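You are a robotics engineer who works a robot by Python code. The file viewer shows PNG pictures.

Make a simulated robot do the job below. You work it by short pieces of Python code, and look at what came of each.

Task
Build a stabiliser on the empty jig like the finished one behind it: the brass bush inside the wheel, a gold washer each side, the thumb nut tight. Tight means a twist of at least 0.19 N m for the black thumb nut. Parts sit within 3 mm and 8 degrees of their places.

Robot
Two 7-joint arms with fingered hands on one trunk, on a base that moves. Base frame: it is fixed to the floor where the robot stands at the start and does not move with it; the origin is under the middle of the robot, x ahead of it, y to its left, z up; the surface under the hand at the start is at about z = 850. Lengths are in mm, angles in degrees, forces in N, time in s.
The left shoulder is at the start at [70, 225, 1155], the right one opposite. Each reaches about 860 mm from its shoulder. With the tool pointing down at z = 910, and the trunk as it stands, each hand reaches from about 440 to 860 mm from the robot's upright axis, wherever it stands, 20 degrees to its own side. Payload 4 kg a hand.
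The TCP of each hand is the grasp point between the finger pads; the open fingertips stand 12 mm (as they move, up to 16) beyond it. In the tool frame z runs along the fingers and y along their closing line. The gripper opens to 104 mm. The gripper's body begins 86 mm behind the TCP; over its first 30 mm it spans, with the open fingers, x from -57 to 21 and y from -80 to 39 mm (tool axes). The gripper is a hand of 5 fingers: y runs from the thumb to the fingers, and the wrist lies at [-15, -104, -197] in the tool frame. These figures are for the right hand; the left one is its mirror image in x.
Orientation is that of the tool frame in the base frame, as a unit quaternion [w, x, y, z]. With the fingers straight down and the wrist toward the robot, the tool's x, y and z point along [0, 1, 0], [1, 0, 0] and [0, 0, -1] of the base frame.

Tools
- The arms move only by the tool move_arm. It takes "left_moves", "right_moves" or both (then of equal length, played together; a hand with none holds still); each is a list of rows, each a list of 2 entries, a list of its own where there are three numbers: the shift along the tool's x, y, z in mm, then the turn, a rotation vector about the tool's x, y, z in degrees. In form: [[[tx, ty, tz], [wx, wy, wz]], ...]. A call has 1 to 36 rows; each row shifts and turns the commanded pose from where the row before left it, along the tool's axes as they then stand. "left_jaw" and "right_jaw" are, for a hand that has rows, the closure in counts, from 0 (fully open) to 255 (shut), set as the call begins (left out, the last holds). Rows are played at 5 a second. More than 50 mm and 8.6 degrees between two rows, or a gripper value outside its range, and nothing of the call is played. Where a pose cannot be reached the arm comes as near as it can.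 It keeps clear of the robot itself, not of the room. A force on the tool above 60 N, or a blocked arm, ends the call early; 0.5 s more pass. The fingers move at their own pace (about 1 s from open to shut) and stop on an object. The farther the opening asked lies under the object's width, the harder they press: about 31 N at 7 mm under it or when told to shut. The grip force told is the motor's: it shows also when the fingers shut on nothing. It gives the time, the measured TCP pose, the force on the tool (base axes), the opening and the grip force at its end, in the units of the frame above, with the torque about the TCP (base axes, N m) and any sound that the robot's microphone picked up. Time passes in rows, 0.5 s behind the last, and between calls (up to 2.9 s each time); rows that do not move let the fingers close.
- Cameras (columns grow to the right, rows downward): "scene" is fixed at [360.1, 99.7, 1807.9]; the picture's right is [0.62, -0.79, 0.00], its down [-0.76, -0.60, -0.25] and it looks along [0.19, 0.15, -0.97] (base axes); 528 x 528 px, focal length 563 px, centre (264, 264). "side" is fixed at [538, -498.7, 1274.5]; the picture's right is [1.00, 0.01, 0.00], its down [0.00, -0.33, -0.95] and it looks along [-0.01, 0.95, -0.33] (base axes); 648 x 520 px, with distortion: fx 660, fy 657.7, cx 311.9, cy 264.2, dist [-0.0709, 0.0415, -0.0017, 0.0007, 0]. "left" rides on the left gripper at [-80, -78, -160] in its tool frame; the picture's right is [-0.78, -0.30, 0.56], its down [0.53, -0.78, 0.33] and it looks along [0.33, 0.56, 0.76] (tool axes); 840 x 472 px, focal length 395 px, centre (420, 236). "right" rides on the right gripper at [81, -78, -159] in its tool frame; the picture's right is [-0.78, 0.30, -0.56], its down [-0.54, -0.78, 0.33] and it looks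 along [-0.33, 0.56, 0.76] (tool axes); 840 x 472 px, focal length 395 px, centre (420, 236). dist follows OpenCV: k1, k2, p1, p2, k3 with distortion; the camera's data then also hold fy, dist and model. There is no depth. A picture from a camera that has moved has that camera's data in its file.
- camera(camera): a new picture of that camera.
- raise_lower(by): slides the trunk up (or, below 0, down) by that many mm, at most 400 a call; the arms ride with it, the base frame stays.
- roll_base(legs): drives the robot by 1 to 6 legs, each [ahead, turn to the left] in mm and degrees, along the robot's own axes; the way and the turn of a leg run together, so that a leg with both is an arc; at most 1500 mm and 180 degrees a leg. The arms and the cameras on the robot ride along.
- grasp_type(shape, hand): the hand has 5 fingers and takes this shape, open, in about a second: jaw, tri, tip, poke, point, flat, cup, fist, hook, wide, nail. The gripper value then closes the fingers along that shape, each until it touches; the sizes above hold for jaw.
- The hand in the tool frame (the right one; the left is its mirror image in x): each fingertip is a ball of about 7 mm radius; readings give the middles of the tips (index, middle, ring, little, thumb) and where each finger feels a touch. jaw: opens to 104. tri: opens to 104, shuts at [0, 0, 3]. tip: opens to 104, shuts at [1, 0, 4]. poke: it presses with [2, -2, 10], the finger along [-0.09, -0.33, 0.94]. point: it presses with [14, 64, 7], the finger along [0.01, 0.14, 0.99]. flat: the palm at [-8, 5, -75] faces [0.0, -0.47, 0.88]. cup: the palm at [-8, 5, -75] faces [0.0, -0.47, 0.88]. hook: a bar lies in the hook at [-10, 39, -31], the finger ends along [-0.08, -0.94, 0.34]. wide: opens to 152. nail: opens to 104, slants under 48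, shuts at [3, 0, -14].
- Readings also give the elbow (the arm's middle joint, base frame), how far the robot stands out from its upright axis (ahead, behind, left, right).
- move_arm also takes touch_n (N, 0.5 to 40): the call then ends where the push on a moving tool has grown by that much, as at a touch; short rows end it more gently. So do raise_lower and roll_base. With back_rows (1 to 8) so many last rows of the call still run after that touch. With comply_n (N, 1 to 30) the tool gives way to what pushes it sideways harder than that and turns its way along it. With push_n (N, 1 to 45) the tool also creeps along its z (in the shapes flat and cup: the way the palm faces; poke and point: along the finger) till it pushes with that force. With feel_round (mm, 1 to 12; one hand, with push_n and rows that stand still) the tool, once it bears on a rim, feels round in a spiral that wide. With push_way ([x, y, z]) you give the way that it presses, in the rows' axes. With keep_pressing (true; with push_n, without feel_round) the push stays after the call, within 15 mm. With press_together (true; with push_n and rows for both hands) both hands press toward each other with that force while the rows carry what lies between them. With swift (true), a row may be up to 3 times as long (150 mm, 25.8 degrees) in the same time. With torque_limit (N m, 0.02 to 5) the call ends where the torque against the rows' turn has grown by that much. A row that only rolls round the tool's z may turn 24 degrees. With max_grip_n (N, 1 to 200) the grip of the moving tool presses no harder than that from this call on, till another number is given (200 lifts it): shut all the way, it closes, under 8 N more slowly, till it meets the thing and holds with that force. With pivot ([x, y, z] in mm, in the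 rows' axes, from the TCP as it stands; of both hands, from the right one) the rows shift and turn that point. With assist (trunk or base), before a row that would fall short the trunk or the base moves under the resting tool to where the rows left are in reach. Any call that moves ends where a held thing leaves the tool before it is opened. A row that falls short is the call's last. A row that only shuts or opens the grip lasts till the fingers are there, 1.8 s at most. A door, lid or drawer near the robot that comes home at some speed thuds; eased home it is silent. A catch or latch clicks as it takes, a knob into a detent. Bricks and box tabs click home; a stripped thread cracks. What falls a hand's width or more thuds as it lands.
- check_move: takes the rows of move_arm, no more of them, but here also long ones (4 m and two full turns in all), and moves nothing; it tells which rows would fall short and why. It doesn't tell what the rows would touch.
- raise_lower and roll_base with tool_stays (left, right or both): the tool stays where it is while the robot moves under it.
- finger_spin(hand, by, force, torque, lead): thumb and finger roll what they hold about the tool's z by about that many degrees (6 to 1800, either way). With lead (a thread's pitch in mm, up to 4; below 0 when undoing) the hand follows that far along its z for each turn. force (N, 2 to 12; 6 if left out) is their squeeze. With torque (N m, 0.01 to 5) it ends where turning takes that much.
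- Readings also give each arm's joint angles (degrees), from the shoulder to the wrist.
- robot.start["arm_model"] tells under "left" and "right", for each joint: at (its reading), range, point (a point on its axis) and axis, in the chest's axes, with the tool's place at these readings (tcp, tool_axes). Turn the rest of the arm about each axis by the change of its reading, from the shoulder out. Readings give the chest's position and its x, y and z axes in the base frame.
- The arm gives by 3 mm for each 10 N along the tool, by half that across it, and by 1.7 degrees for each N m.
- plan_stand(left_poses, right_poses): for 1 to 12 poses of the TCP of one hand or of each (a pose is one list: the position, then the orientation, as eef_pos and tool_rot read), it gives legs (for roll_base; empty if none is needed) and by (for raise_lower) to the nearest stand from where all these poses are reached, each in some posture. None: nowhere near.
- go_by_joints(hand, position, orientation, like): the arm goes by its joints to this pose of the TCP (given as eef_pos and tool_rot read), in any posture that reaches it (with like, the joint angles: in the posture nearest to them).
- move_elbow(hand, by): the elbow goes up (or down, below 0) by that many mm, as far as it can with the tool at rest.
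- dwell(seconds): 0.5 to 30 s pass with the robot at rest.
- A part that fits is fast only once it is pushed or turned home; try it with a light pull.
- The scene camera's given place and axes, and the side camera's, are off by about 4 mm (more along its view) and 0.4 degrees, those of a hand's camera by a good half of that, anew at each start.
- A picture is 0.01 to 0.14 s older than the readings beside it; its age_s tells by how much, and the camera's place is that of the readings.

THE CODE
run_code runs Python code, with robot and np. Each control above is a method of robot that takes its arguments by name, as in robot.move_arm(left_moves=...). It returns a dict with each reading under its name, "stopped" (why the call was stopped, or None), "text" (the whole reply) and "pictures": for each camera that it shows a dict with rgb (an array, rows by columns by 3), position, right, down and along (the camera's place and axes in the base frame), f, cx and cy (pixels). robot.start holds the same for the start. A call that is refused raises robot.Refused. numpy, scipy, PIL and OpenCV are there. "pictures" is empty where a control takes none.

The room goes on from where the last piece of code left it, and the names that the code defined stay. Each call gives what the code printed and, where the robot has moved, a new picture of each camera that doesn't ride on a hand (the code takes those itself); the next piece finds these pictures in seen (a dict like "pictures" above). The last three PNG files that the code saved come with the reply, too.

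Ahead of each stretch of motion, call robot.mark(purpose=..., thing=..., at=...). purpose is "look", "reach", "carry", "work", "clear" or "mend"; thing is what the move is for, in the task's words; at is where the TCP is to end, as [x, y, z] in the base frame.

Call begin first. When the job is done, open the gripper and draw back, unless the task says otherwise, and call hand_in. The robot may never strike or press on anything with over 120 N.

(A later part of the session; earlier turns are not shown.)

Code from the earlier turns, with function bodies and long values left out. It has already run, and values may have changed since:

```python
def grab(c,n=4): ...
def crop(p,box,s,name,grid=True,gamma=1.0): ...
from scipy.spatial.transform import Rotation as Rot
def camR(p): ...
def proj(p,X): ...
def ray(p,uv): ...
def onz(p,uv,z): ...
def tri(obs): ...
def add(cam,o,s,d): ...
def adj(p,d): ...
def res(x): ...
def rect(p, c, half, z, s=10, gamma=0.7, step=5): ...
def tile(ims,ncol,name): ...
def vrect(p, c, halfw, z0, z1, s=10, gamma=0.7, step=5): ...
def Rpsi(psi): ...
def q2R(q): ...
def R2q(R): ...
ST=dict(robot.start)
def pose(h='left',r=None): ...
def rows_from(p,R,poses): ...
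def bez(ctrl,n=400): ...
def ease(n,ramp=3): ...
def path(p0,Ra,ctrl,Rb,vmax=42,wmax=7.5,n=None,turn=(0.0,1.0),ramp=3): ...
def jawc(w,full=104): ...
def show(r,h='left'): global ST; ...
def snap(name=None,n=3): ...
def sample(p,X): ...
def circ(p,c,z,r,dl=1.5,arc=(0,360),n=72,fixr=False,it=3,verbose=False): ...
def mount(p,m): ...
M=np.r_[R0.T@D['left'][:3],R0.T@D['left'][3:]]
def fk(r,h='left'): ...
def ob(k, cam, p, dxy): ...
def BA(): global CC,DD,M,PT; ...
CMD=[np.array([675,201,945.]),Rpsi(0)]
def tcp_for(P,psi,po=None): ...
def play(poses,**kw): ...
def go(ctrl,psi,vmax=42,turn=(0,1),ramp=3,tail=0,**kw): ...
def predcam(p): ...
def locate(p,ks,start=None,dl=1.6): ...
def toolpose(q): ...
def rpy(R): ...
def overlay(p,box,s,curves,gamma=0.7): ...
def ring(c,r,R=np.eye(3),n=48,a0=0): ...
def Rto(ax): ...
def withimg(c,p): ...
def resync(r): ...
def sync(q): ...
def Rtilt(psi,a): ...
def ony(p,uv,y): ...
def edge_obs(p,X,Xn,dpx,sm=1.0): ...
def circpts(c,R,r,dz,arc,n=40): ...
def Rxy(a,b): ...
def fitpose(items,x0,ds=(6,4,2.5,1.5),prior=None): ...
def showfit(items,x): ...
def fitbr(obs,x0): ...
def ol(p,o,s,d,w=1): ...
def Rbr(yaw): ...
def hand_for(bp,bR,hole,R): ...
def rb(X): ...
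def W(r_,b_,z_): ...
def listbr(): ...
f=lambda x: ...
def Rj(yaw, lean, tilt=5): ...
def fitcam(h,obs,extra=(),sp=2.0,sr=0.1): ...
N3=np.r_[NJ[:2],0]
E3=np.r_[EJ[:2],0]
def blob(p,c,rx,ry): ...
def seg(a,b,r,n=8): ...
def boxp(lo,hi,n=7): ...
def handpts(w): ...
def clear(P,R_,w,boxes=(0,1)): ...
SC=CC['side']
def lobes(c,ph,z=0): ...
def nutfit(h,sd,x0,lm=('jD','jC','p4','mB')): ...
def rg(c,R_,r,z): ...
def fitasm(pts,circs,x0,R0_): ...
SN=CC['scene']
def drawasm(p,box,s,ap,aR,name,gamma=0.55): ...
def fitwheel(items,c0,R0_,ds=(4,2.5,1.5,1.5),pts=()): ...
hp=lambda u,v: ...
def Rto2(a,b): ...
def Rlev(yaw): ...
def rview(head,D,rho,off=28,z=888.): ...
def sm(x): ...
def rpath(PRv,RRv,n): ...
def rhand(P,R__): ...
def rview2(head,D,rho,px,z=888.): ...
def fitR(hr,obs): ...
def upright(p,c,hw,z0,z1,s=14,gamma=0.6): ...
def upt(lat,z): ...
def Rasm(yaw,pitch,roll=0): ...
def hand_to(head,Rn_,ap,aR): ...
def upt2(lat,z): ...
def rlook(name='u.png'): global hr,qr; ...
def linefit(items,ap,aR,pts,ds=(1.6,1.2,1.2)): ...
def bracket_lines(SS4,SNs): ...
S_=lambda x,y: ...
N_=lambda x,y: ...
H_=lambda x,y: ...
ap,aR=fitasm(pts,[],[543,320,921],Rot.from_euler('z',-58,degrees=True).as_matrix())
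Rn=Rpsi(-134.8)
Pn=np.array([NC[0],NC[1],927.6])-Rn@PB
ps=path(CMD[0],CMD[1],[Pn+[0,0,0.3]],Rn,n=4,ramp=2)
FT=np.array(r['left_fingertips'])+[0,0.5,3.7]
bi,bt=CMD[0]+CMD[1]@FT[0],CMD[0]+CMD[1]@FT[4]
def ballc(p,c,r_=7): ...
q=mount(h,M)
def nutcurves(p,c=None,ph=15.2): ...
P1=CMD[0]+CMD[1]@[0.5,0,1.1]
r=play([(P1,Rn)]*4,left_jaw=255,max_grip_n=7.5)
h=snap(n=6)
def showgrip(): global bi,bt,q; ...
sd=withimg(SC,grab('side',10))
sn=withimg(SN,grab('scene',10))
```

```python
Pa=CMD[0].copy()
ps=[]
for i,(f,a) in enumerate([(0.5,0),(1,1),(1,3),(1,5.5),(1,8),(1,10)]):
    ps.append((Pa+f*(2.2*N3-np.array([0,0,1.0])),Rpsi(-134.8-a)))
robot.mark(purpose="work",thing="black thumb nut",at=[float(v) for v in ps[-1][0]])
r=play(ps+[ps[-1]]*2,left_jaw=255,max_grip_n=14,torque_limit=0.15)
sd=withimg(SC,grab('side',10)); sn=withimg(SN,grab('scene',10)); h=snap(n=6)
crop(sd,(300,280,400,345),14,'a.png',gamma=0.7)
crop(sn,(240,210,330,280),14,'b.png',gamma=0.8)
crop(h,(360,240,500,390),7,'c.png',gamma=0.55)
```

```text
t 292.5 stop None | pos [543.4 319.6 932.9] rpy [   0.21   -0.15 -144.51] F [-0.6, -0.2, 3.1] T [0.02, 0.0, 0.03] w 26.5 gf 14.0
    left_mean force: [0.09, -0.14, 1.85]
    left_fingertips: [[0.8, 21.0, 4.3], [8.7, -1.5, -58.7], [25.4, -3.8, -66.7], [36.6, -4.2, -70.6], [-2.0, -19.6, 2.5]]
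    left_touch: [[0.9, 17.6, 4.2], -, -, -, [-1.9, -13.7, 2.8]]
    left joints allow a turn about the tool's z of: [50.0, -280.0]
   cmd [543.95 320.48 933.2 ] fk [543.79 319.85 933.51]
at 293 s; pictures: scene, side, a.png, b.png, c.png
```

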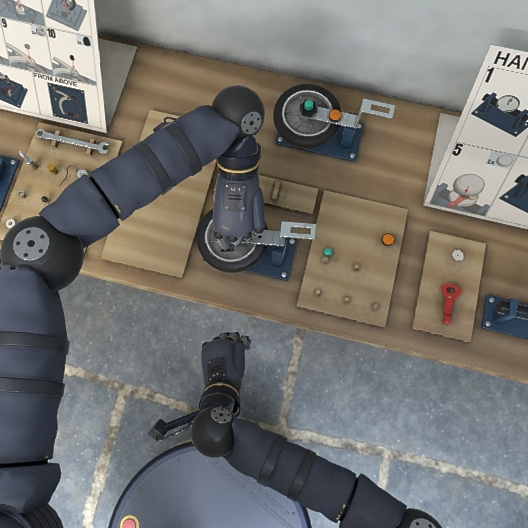

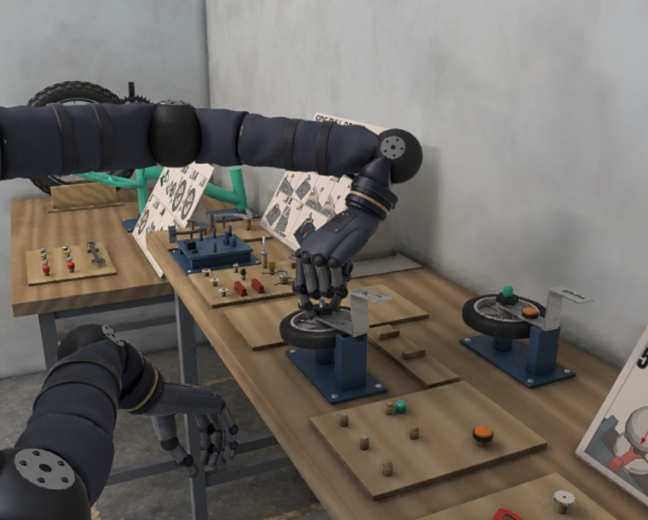

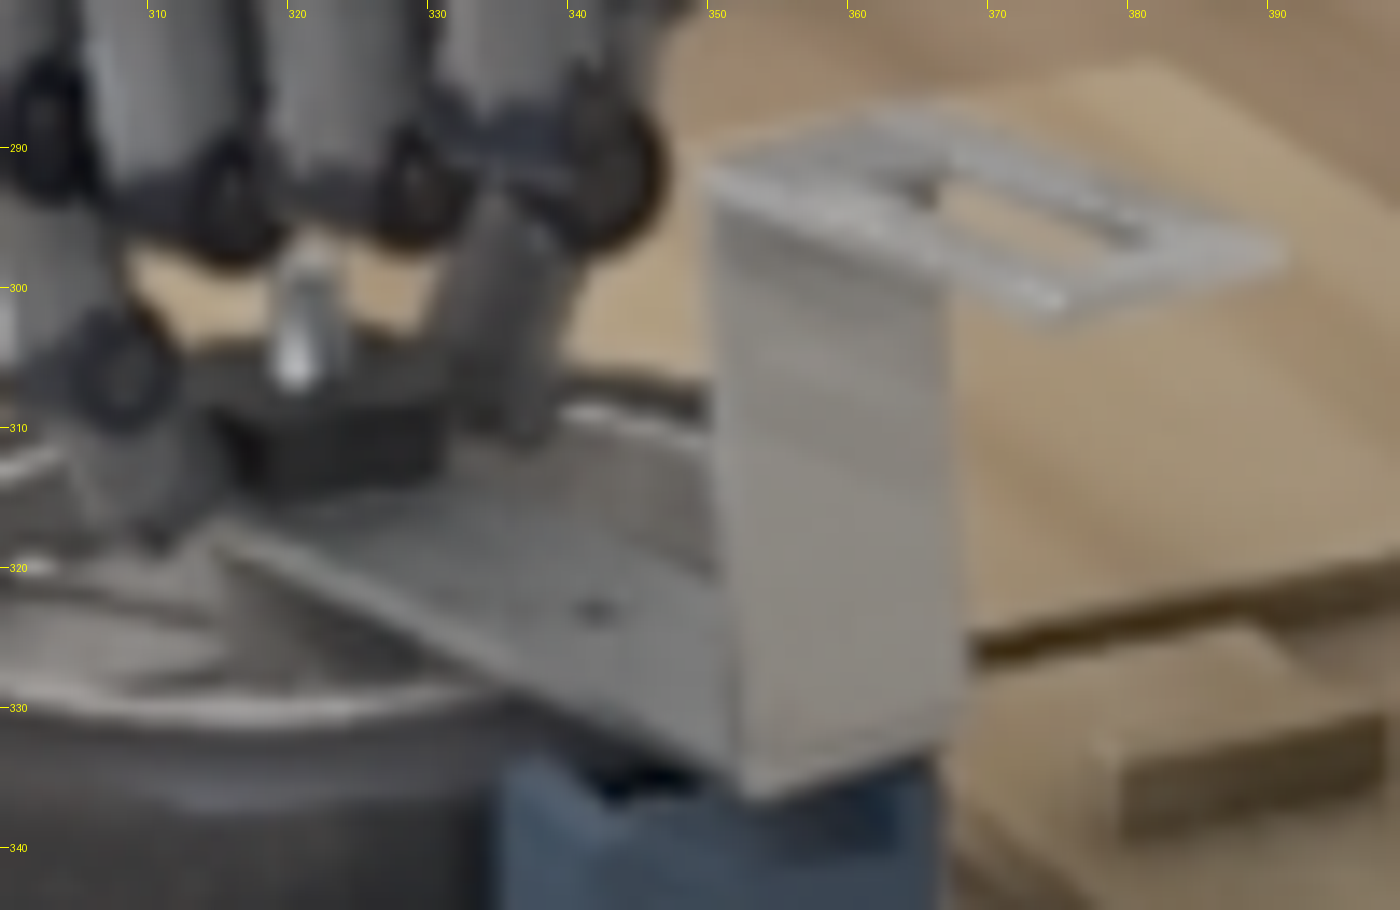

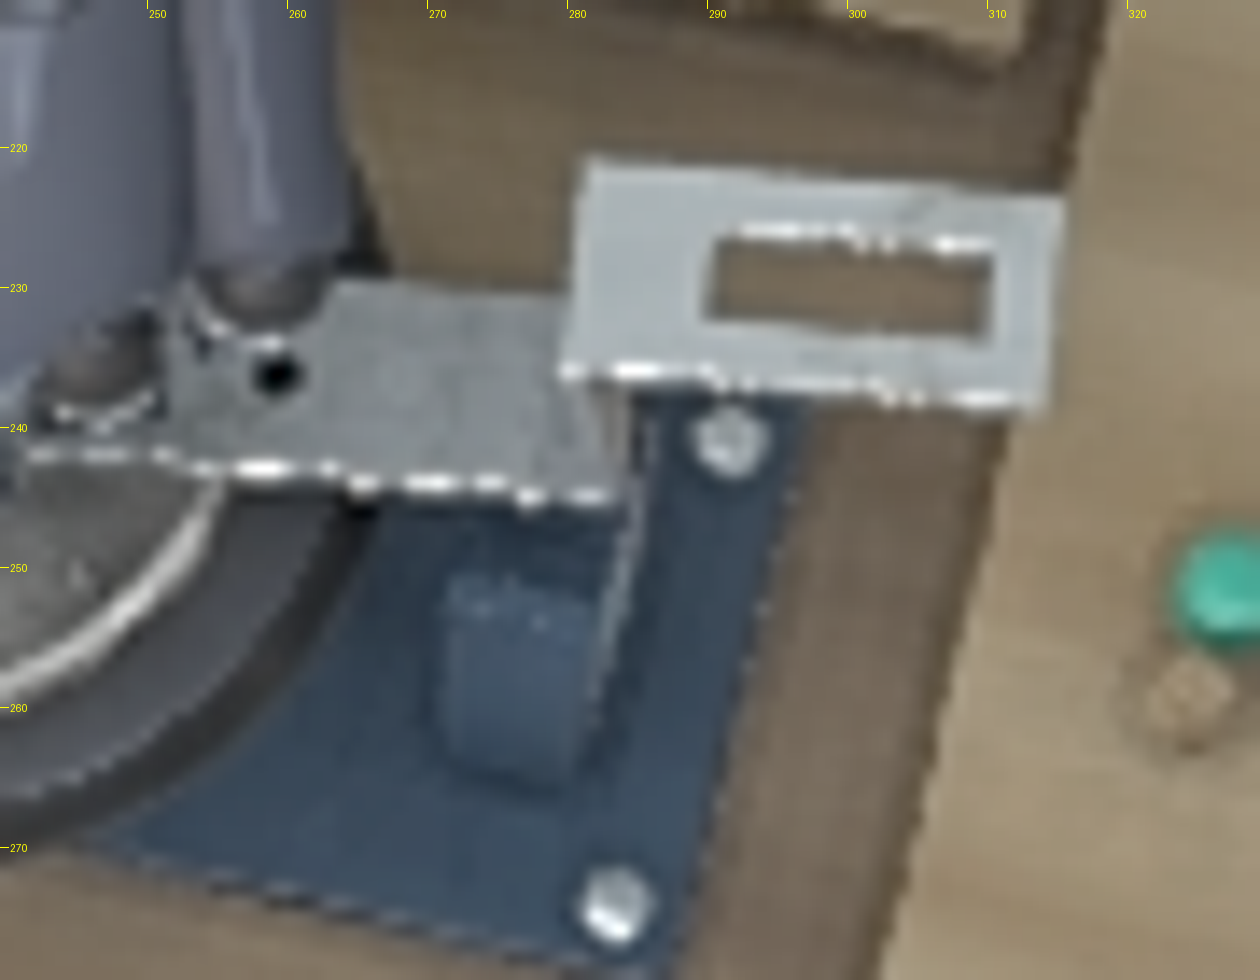

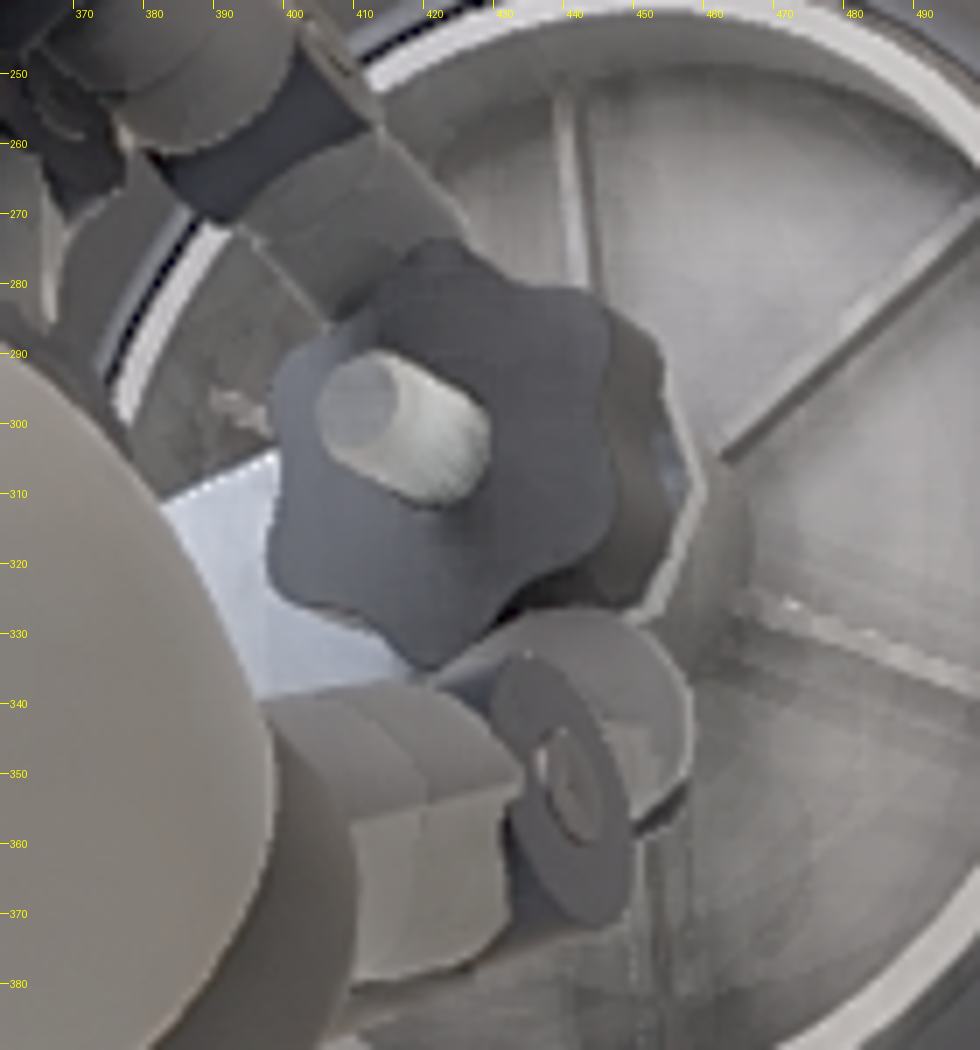

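```python
Pa=CMD[0].copy()
ps=[]
for i,(f,a) in enumerate([(0.6,1),(1,3),(1,5.5),(1,8),(1,10)]):
    ps.append((Pa+f*(-1.3*E3-np.array([0,0,0.5])),Rpsi(-144.8-a)))
r=play(ps+[ps[-1]]*2,left_jaw=255,max_grip_n=14,torque_limit=0.12)
sd=withimg(SC,grab('side',10)); sn=withimg(SN,grab('scene',10)); h=snap(n=6)
crop(sd,(300,280,400,345),14,'a.png',gamma=0.7)
crop(sn,(240,210,330,280),14,'b.png',gamma=0.8)
crop(h,(360,240,500,390),7,'c.png',gamma=0.55)
```

```text
t 294.8 stop None | pos [543.8 319.9 932.4] rpy [   0.13    0.22 -154.27] F [0.8, -3.2, 2.9] T [0.0, 0.05, 0.14] w 26.2 gf 14.1
    left_mean force: [1.63, -2.33, 2.56]
    left_fingertips: [[0.8, 21.0, 4.3], [8.7, -1.5, -58.7], [25.4, -3.8, -66.7], [36.6, -4.2, -70.6], [-0.7, -19.6, 3.1]]
    left_touch: [[0.3, 17.6, 4.3], -, -, -, [-1.0, -14.5, 2.9]]
    left joints allow a turn about the tool's z of: [40.0, -290.0]
   cmd [543.4  321.66 932.7 ] fk [544.18 319.82 932.75]
at 295 s; pictures: scene, side, a.png, b.png, c.png
```

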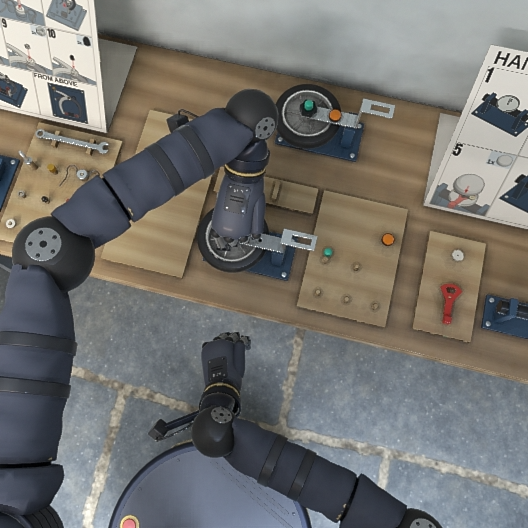

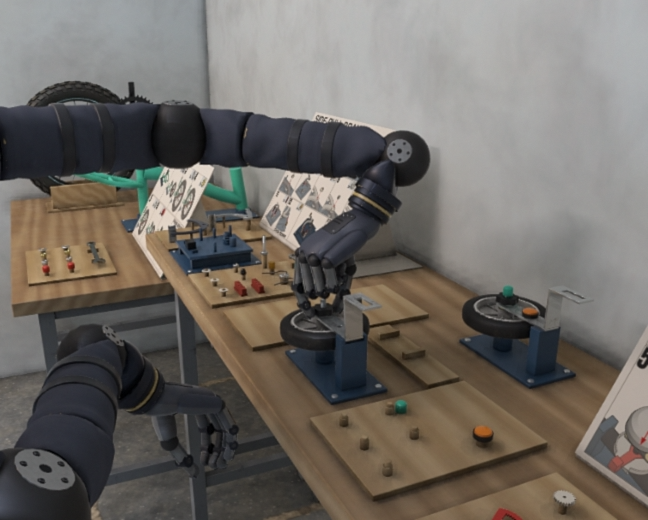

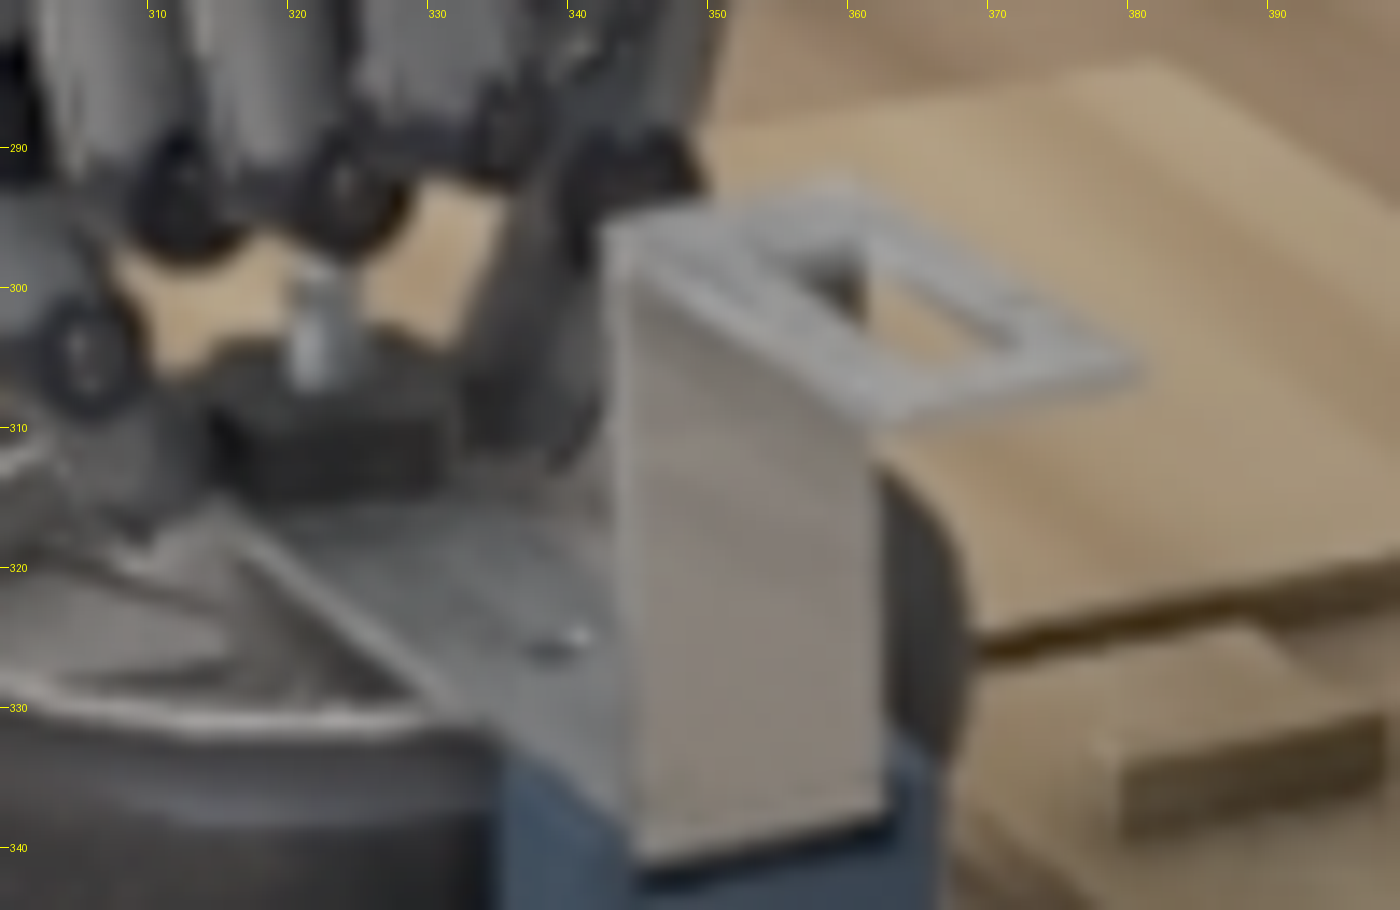

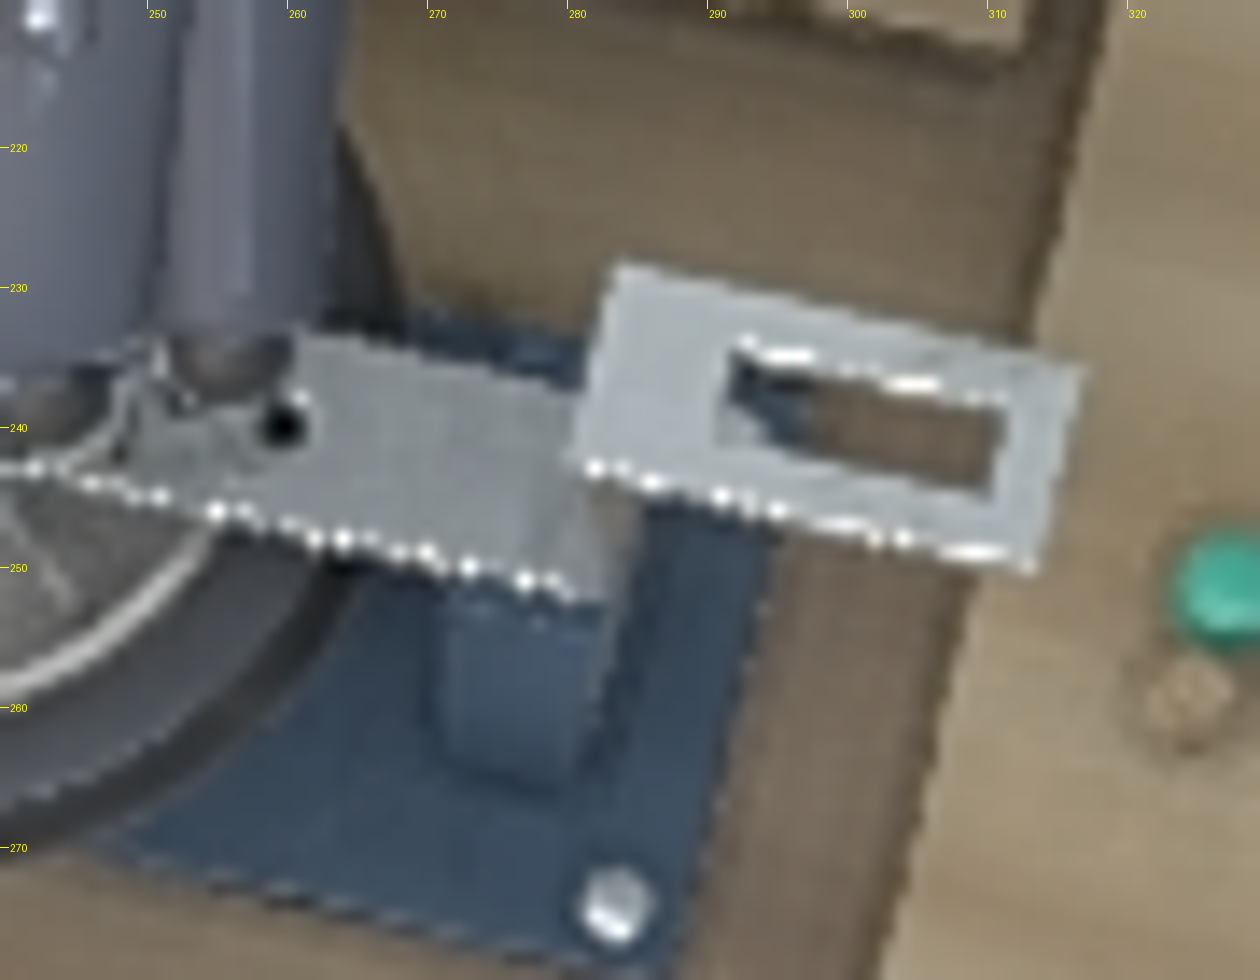

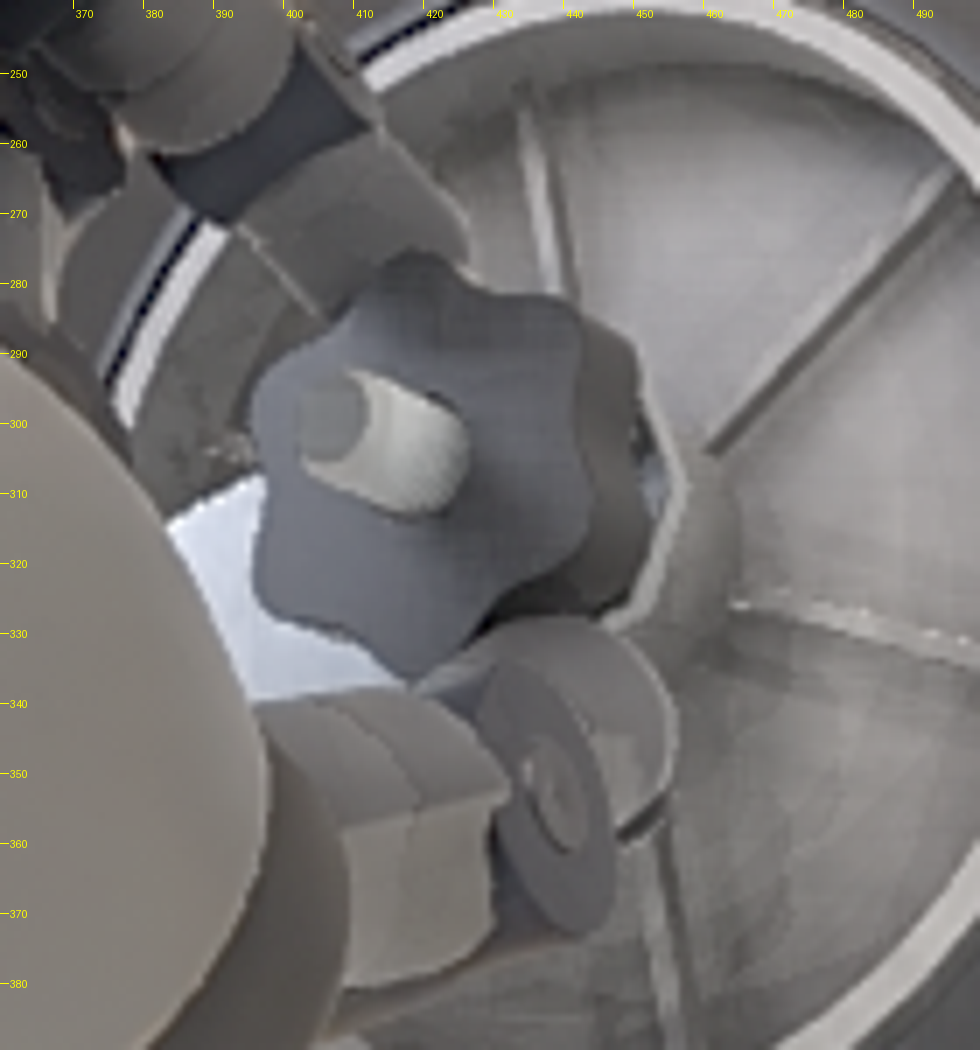

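```python
pts=[(sd,'tFL',S_(605,225),1),(sd,'tFR',S_(885,408),1),(sd,'tBR',S_(1148,362),1),(sd,'lF',S_(645,868),1),(sd,'lB',S_(892,812),1),(sd,(0,0,22.1),S_(322,272),1),
(sn,'tBL',N_(615,258),1),(sn,'tBR',N_(1085,368),1),(sn,'tFR',N_(1035,570),1),(sn,'tFL',N_(570,462),1),(sn,'S',N_(283,427),1)]
ap,aR=fitasm(pts,[],[543,320,921],Rot.from_euler('z',-66,degrees=True).as_matrix())
print('nut mid',ap+aR@[0,0,7.3],'head',ap+aR@[0,0,-39.3],'bolt top',ap+aR@[0,0,22.1],'foot',ap+aR@[80,0,-3])
print(rb(np.array([544.5,317.5,927.8])-(ap+aR@[0,0,7.3])))
rlook('c.png')
```

```text
hole [543.68 318.85 920.17] ZYX [-65.63  -3.18   1.79] axis [-0.05  0.04  1.  ] res [ 0.3 -0.1  0.9  0.2  0.  -0.3  0.3 -0.2 -0.6 -0.   0.5  0.  -0.1  0.8 -0.3  0.3 -0.1  0.1 -0.4  0.3 -0.1  0.1]
nut mid [543.3  319.12 927.45] head [545.7  317.37 880.95] bolt top [542.54 319.68 942.22] foot [576.8  245.98 921.61]
[1.97 0.41 0.35]
socket -13.15 14.06 mid 0.46 top 886.15
at 295 s; pictures: c.png
```

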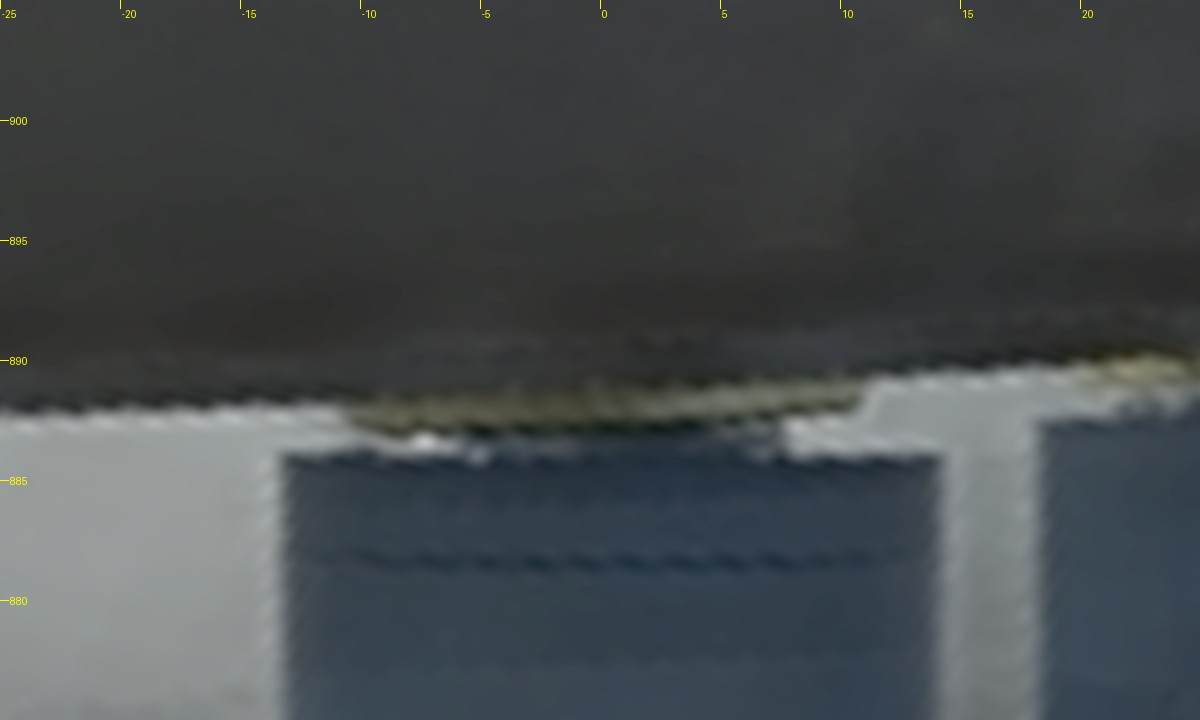

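```python
Pa=CMD[0].copy(); Rc=CMD[1]
ps=[(Pa+f*(3.7*E3+0.4*N3-np.array([0,0,1.0])),Rc) for f in (0.3,0.7,1,1,1)]
r=play(ps,left_jaw=255,max_grip_n=14)
sd=withimg(SC,grab('side',10)); sn=withimg(SN,grab('scene',10)); h=snap(n=6)
crop(sd,(300,280,400,345),14,'a.png',gamma=0.7)
crop(h,(360,240,500,390),7,'b.png',gamma=0.55)
rlook('c.png')
```

```text
t 296.0 stop None | pos [544.5 317.9 932.2] rpy [   0.04    0.16 -154.27] F [2.2, -0.5, 4.1] T [-0.01, 0.01, 0.13] w 26.2 gf 14.2
    left_mean force: [1.88, 0.02, 4.22]
    left_fingertips: [[0.8, 21.0, 4.3], [8.7, -1.5, -58.7], [25.4, -3.8, -66.7], [36.6, -4.2, -70.6], [-0.7, -19.6, 3.1]]
    left_touch: [[0.1, 16.7, 4.4], -, -, -, [-1.2, -14.5, 3.2]]
    left joints allow a turn about the tool's z of: [40.0, -290.0]
   cmd [545.31 318.46 931.7 ] fk [544.73 318.37 932.26]
socket -13.15 14.06 mid 0.46 top 886.06
at 296 s; pictures: scene, side, a.png, b.png, c.png
```

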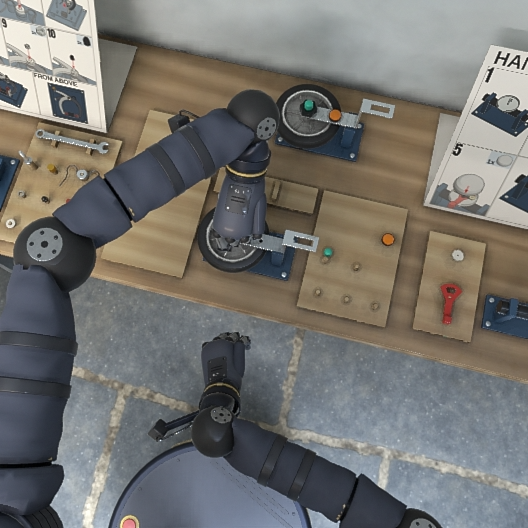

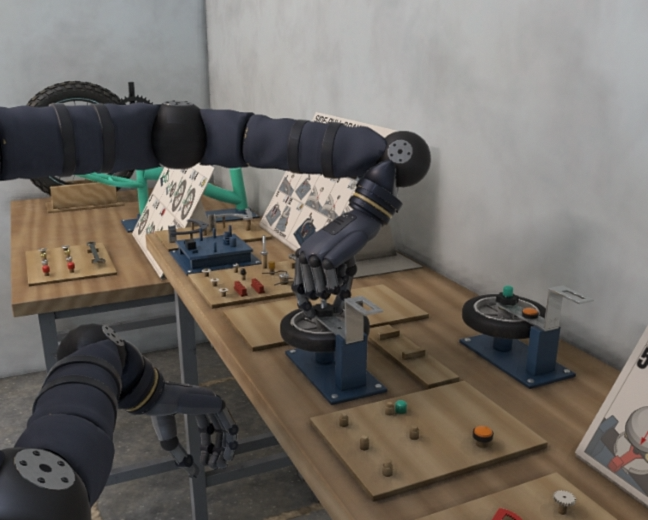

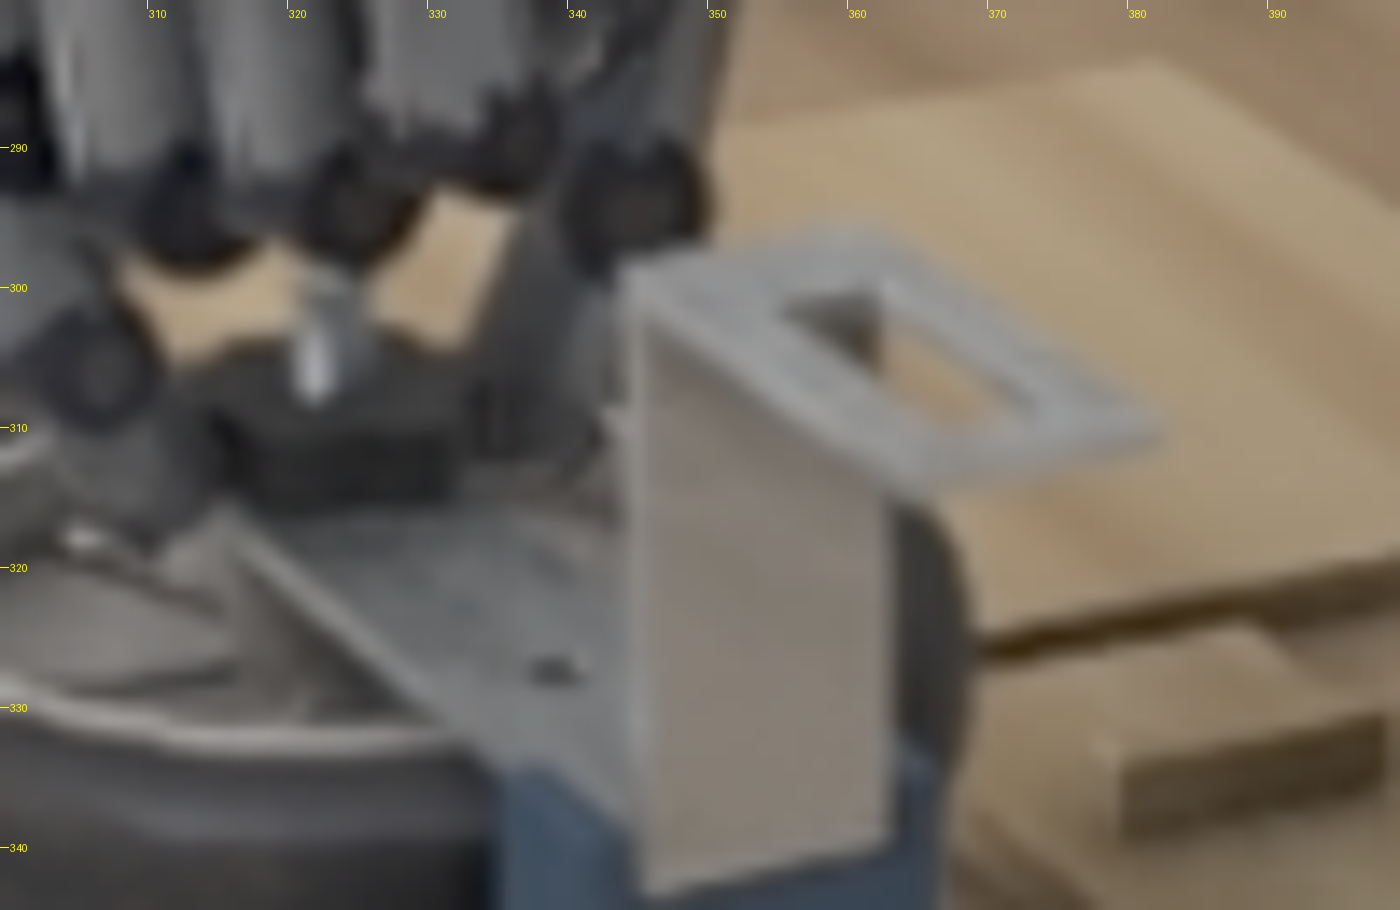

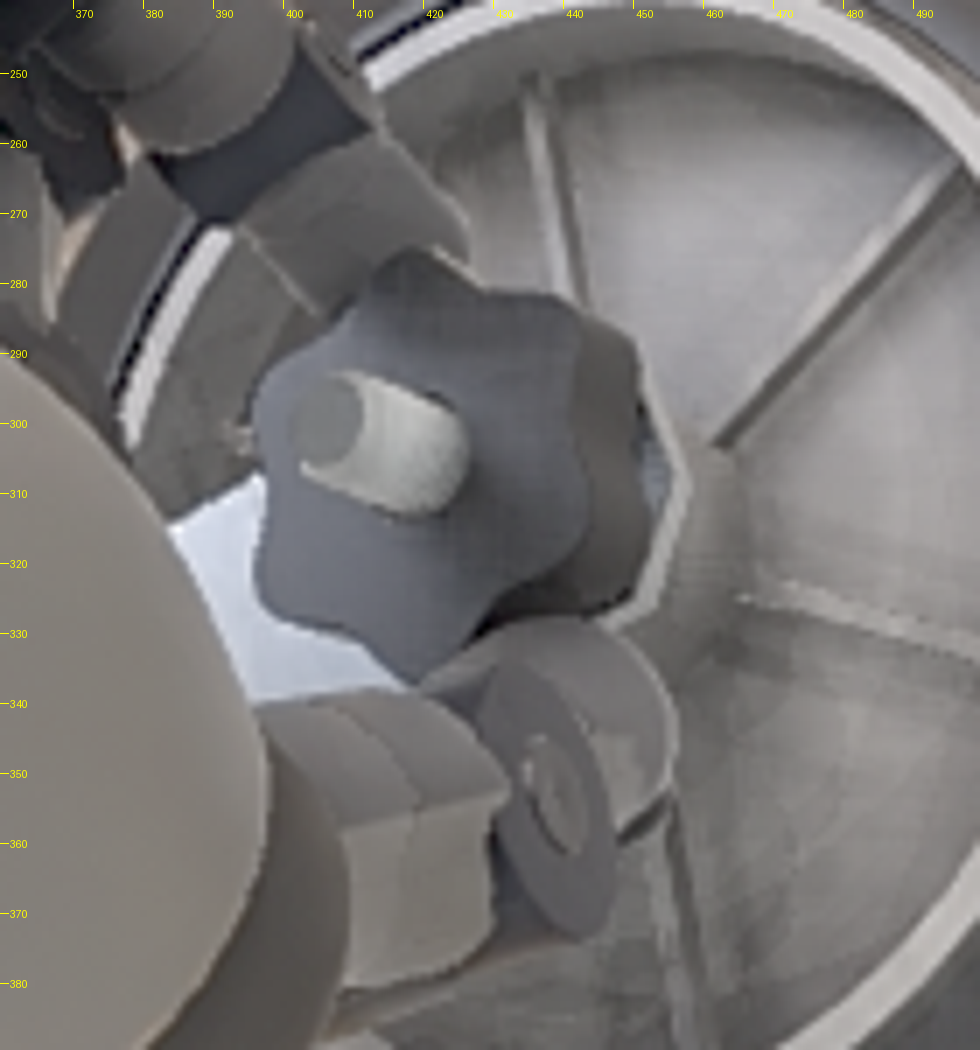

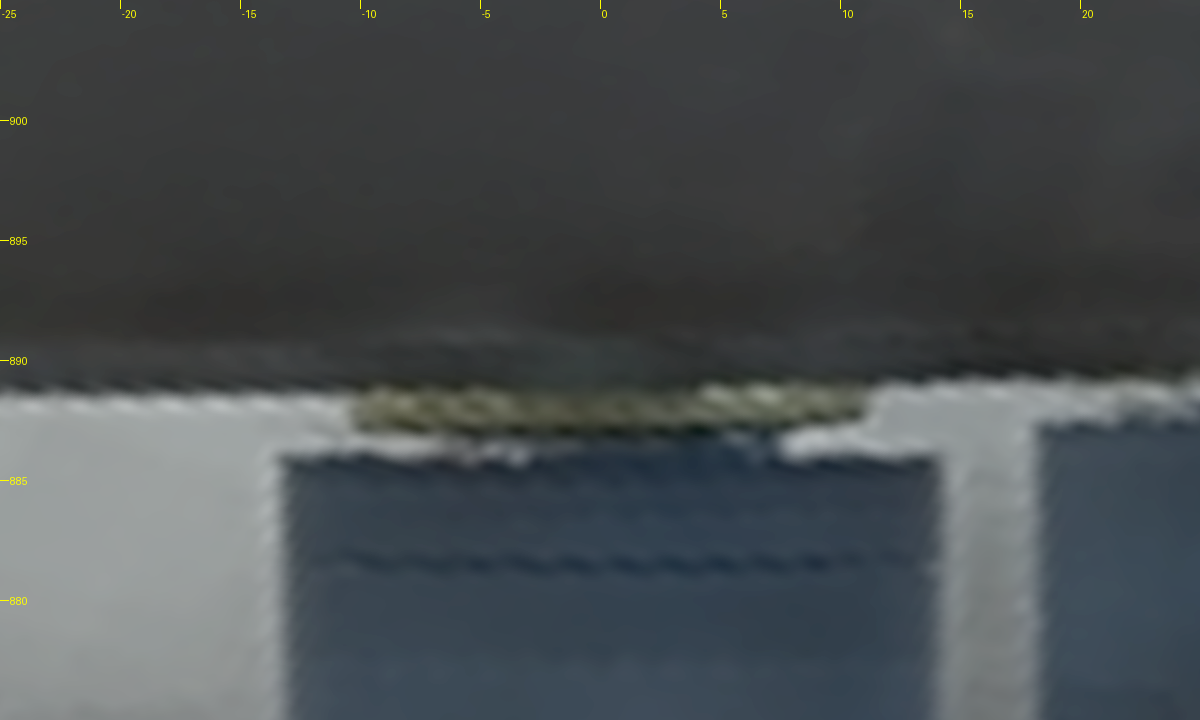

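```python
Pa=CMD[0].copy()
ps=[(Pa-np.array([0,0,0.4]),Rpsi(-154.8)),(Pa-np.array([0,0,0.8])+0.3*E3,Rpsi(-154.8))]
for a in np.arange(1,9)*1.25: ps.append((ps[1][0],Rpsi(-154.8-a)))
r=play(ps+[ps[-1]]*2,left_jaw=255,max_grip_n=28,torque_limit=0.16)
sd=withimg(SC,grab('side',10)); h=snap(n=6)
crop(sd,(300,280,400,345),14,'a.png',gamma=0.7)
crop(h,(360,240,500,390),7,'b.png',gamma=0.55)
rlook('c.png')
```

```text
t 297.5 stop stopped in row 6 (left hand): the held thing left the tool; the commanded pose is now the measured one | pos [546.1 317.5 929.4] rpy [  -0.35   -0.09 -157.  ] F [-1.3, 1.2, 1.4] T [0.01, 0.02, 0.03] w 10.1 gf 28.1
    left_fingertips: [[-5.5, -14.7, -8.1], [9.4, -1.8, -59.3], [25.4, -3.8, -66.7], [36.6, -4.2, -70.6], [2.3, 13.2, -7.5]]
    left_touch: [[-7.7, -16.1, -4.5], -, -, -, -]
    left joints allow a turn about the tool's z of: [40.0, -290.0]
    stopped in row 6 (left hand): the held thing left the tool; the commanded pose is now the measured one
   cmd [545.43 318.19 930.9 ] fk [545.83 317.78 930.46]
socket -24.9 12.65 mid -6.12 top 883.19
at 301 s; pictures: scene, side, a.png, b.png, c.png
```

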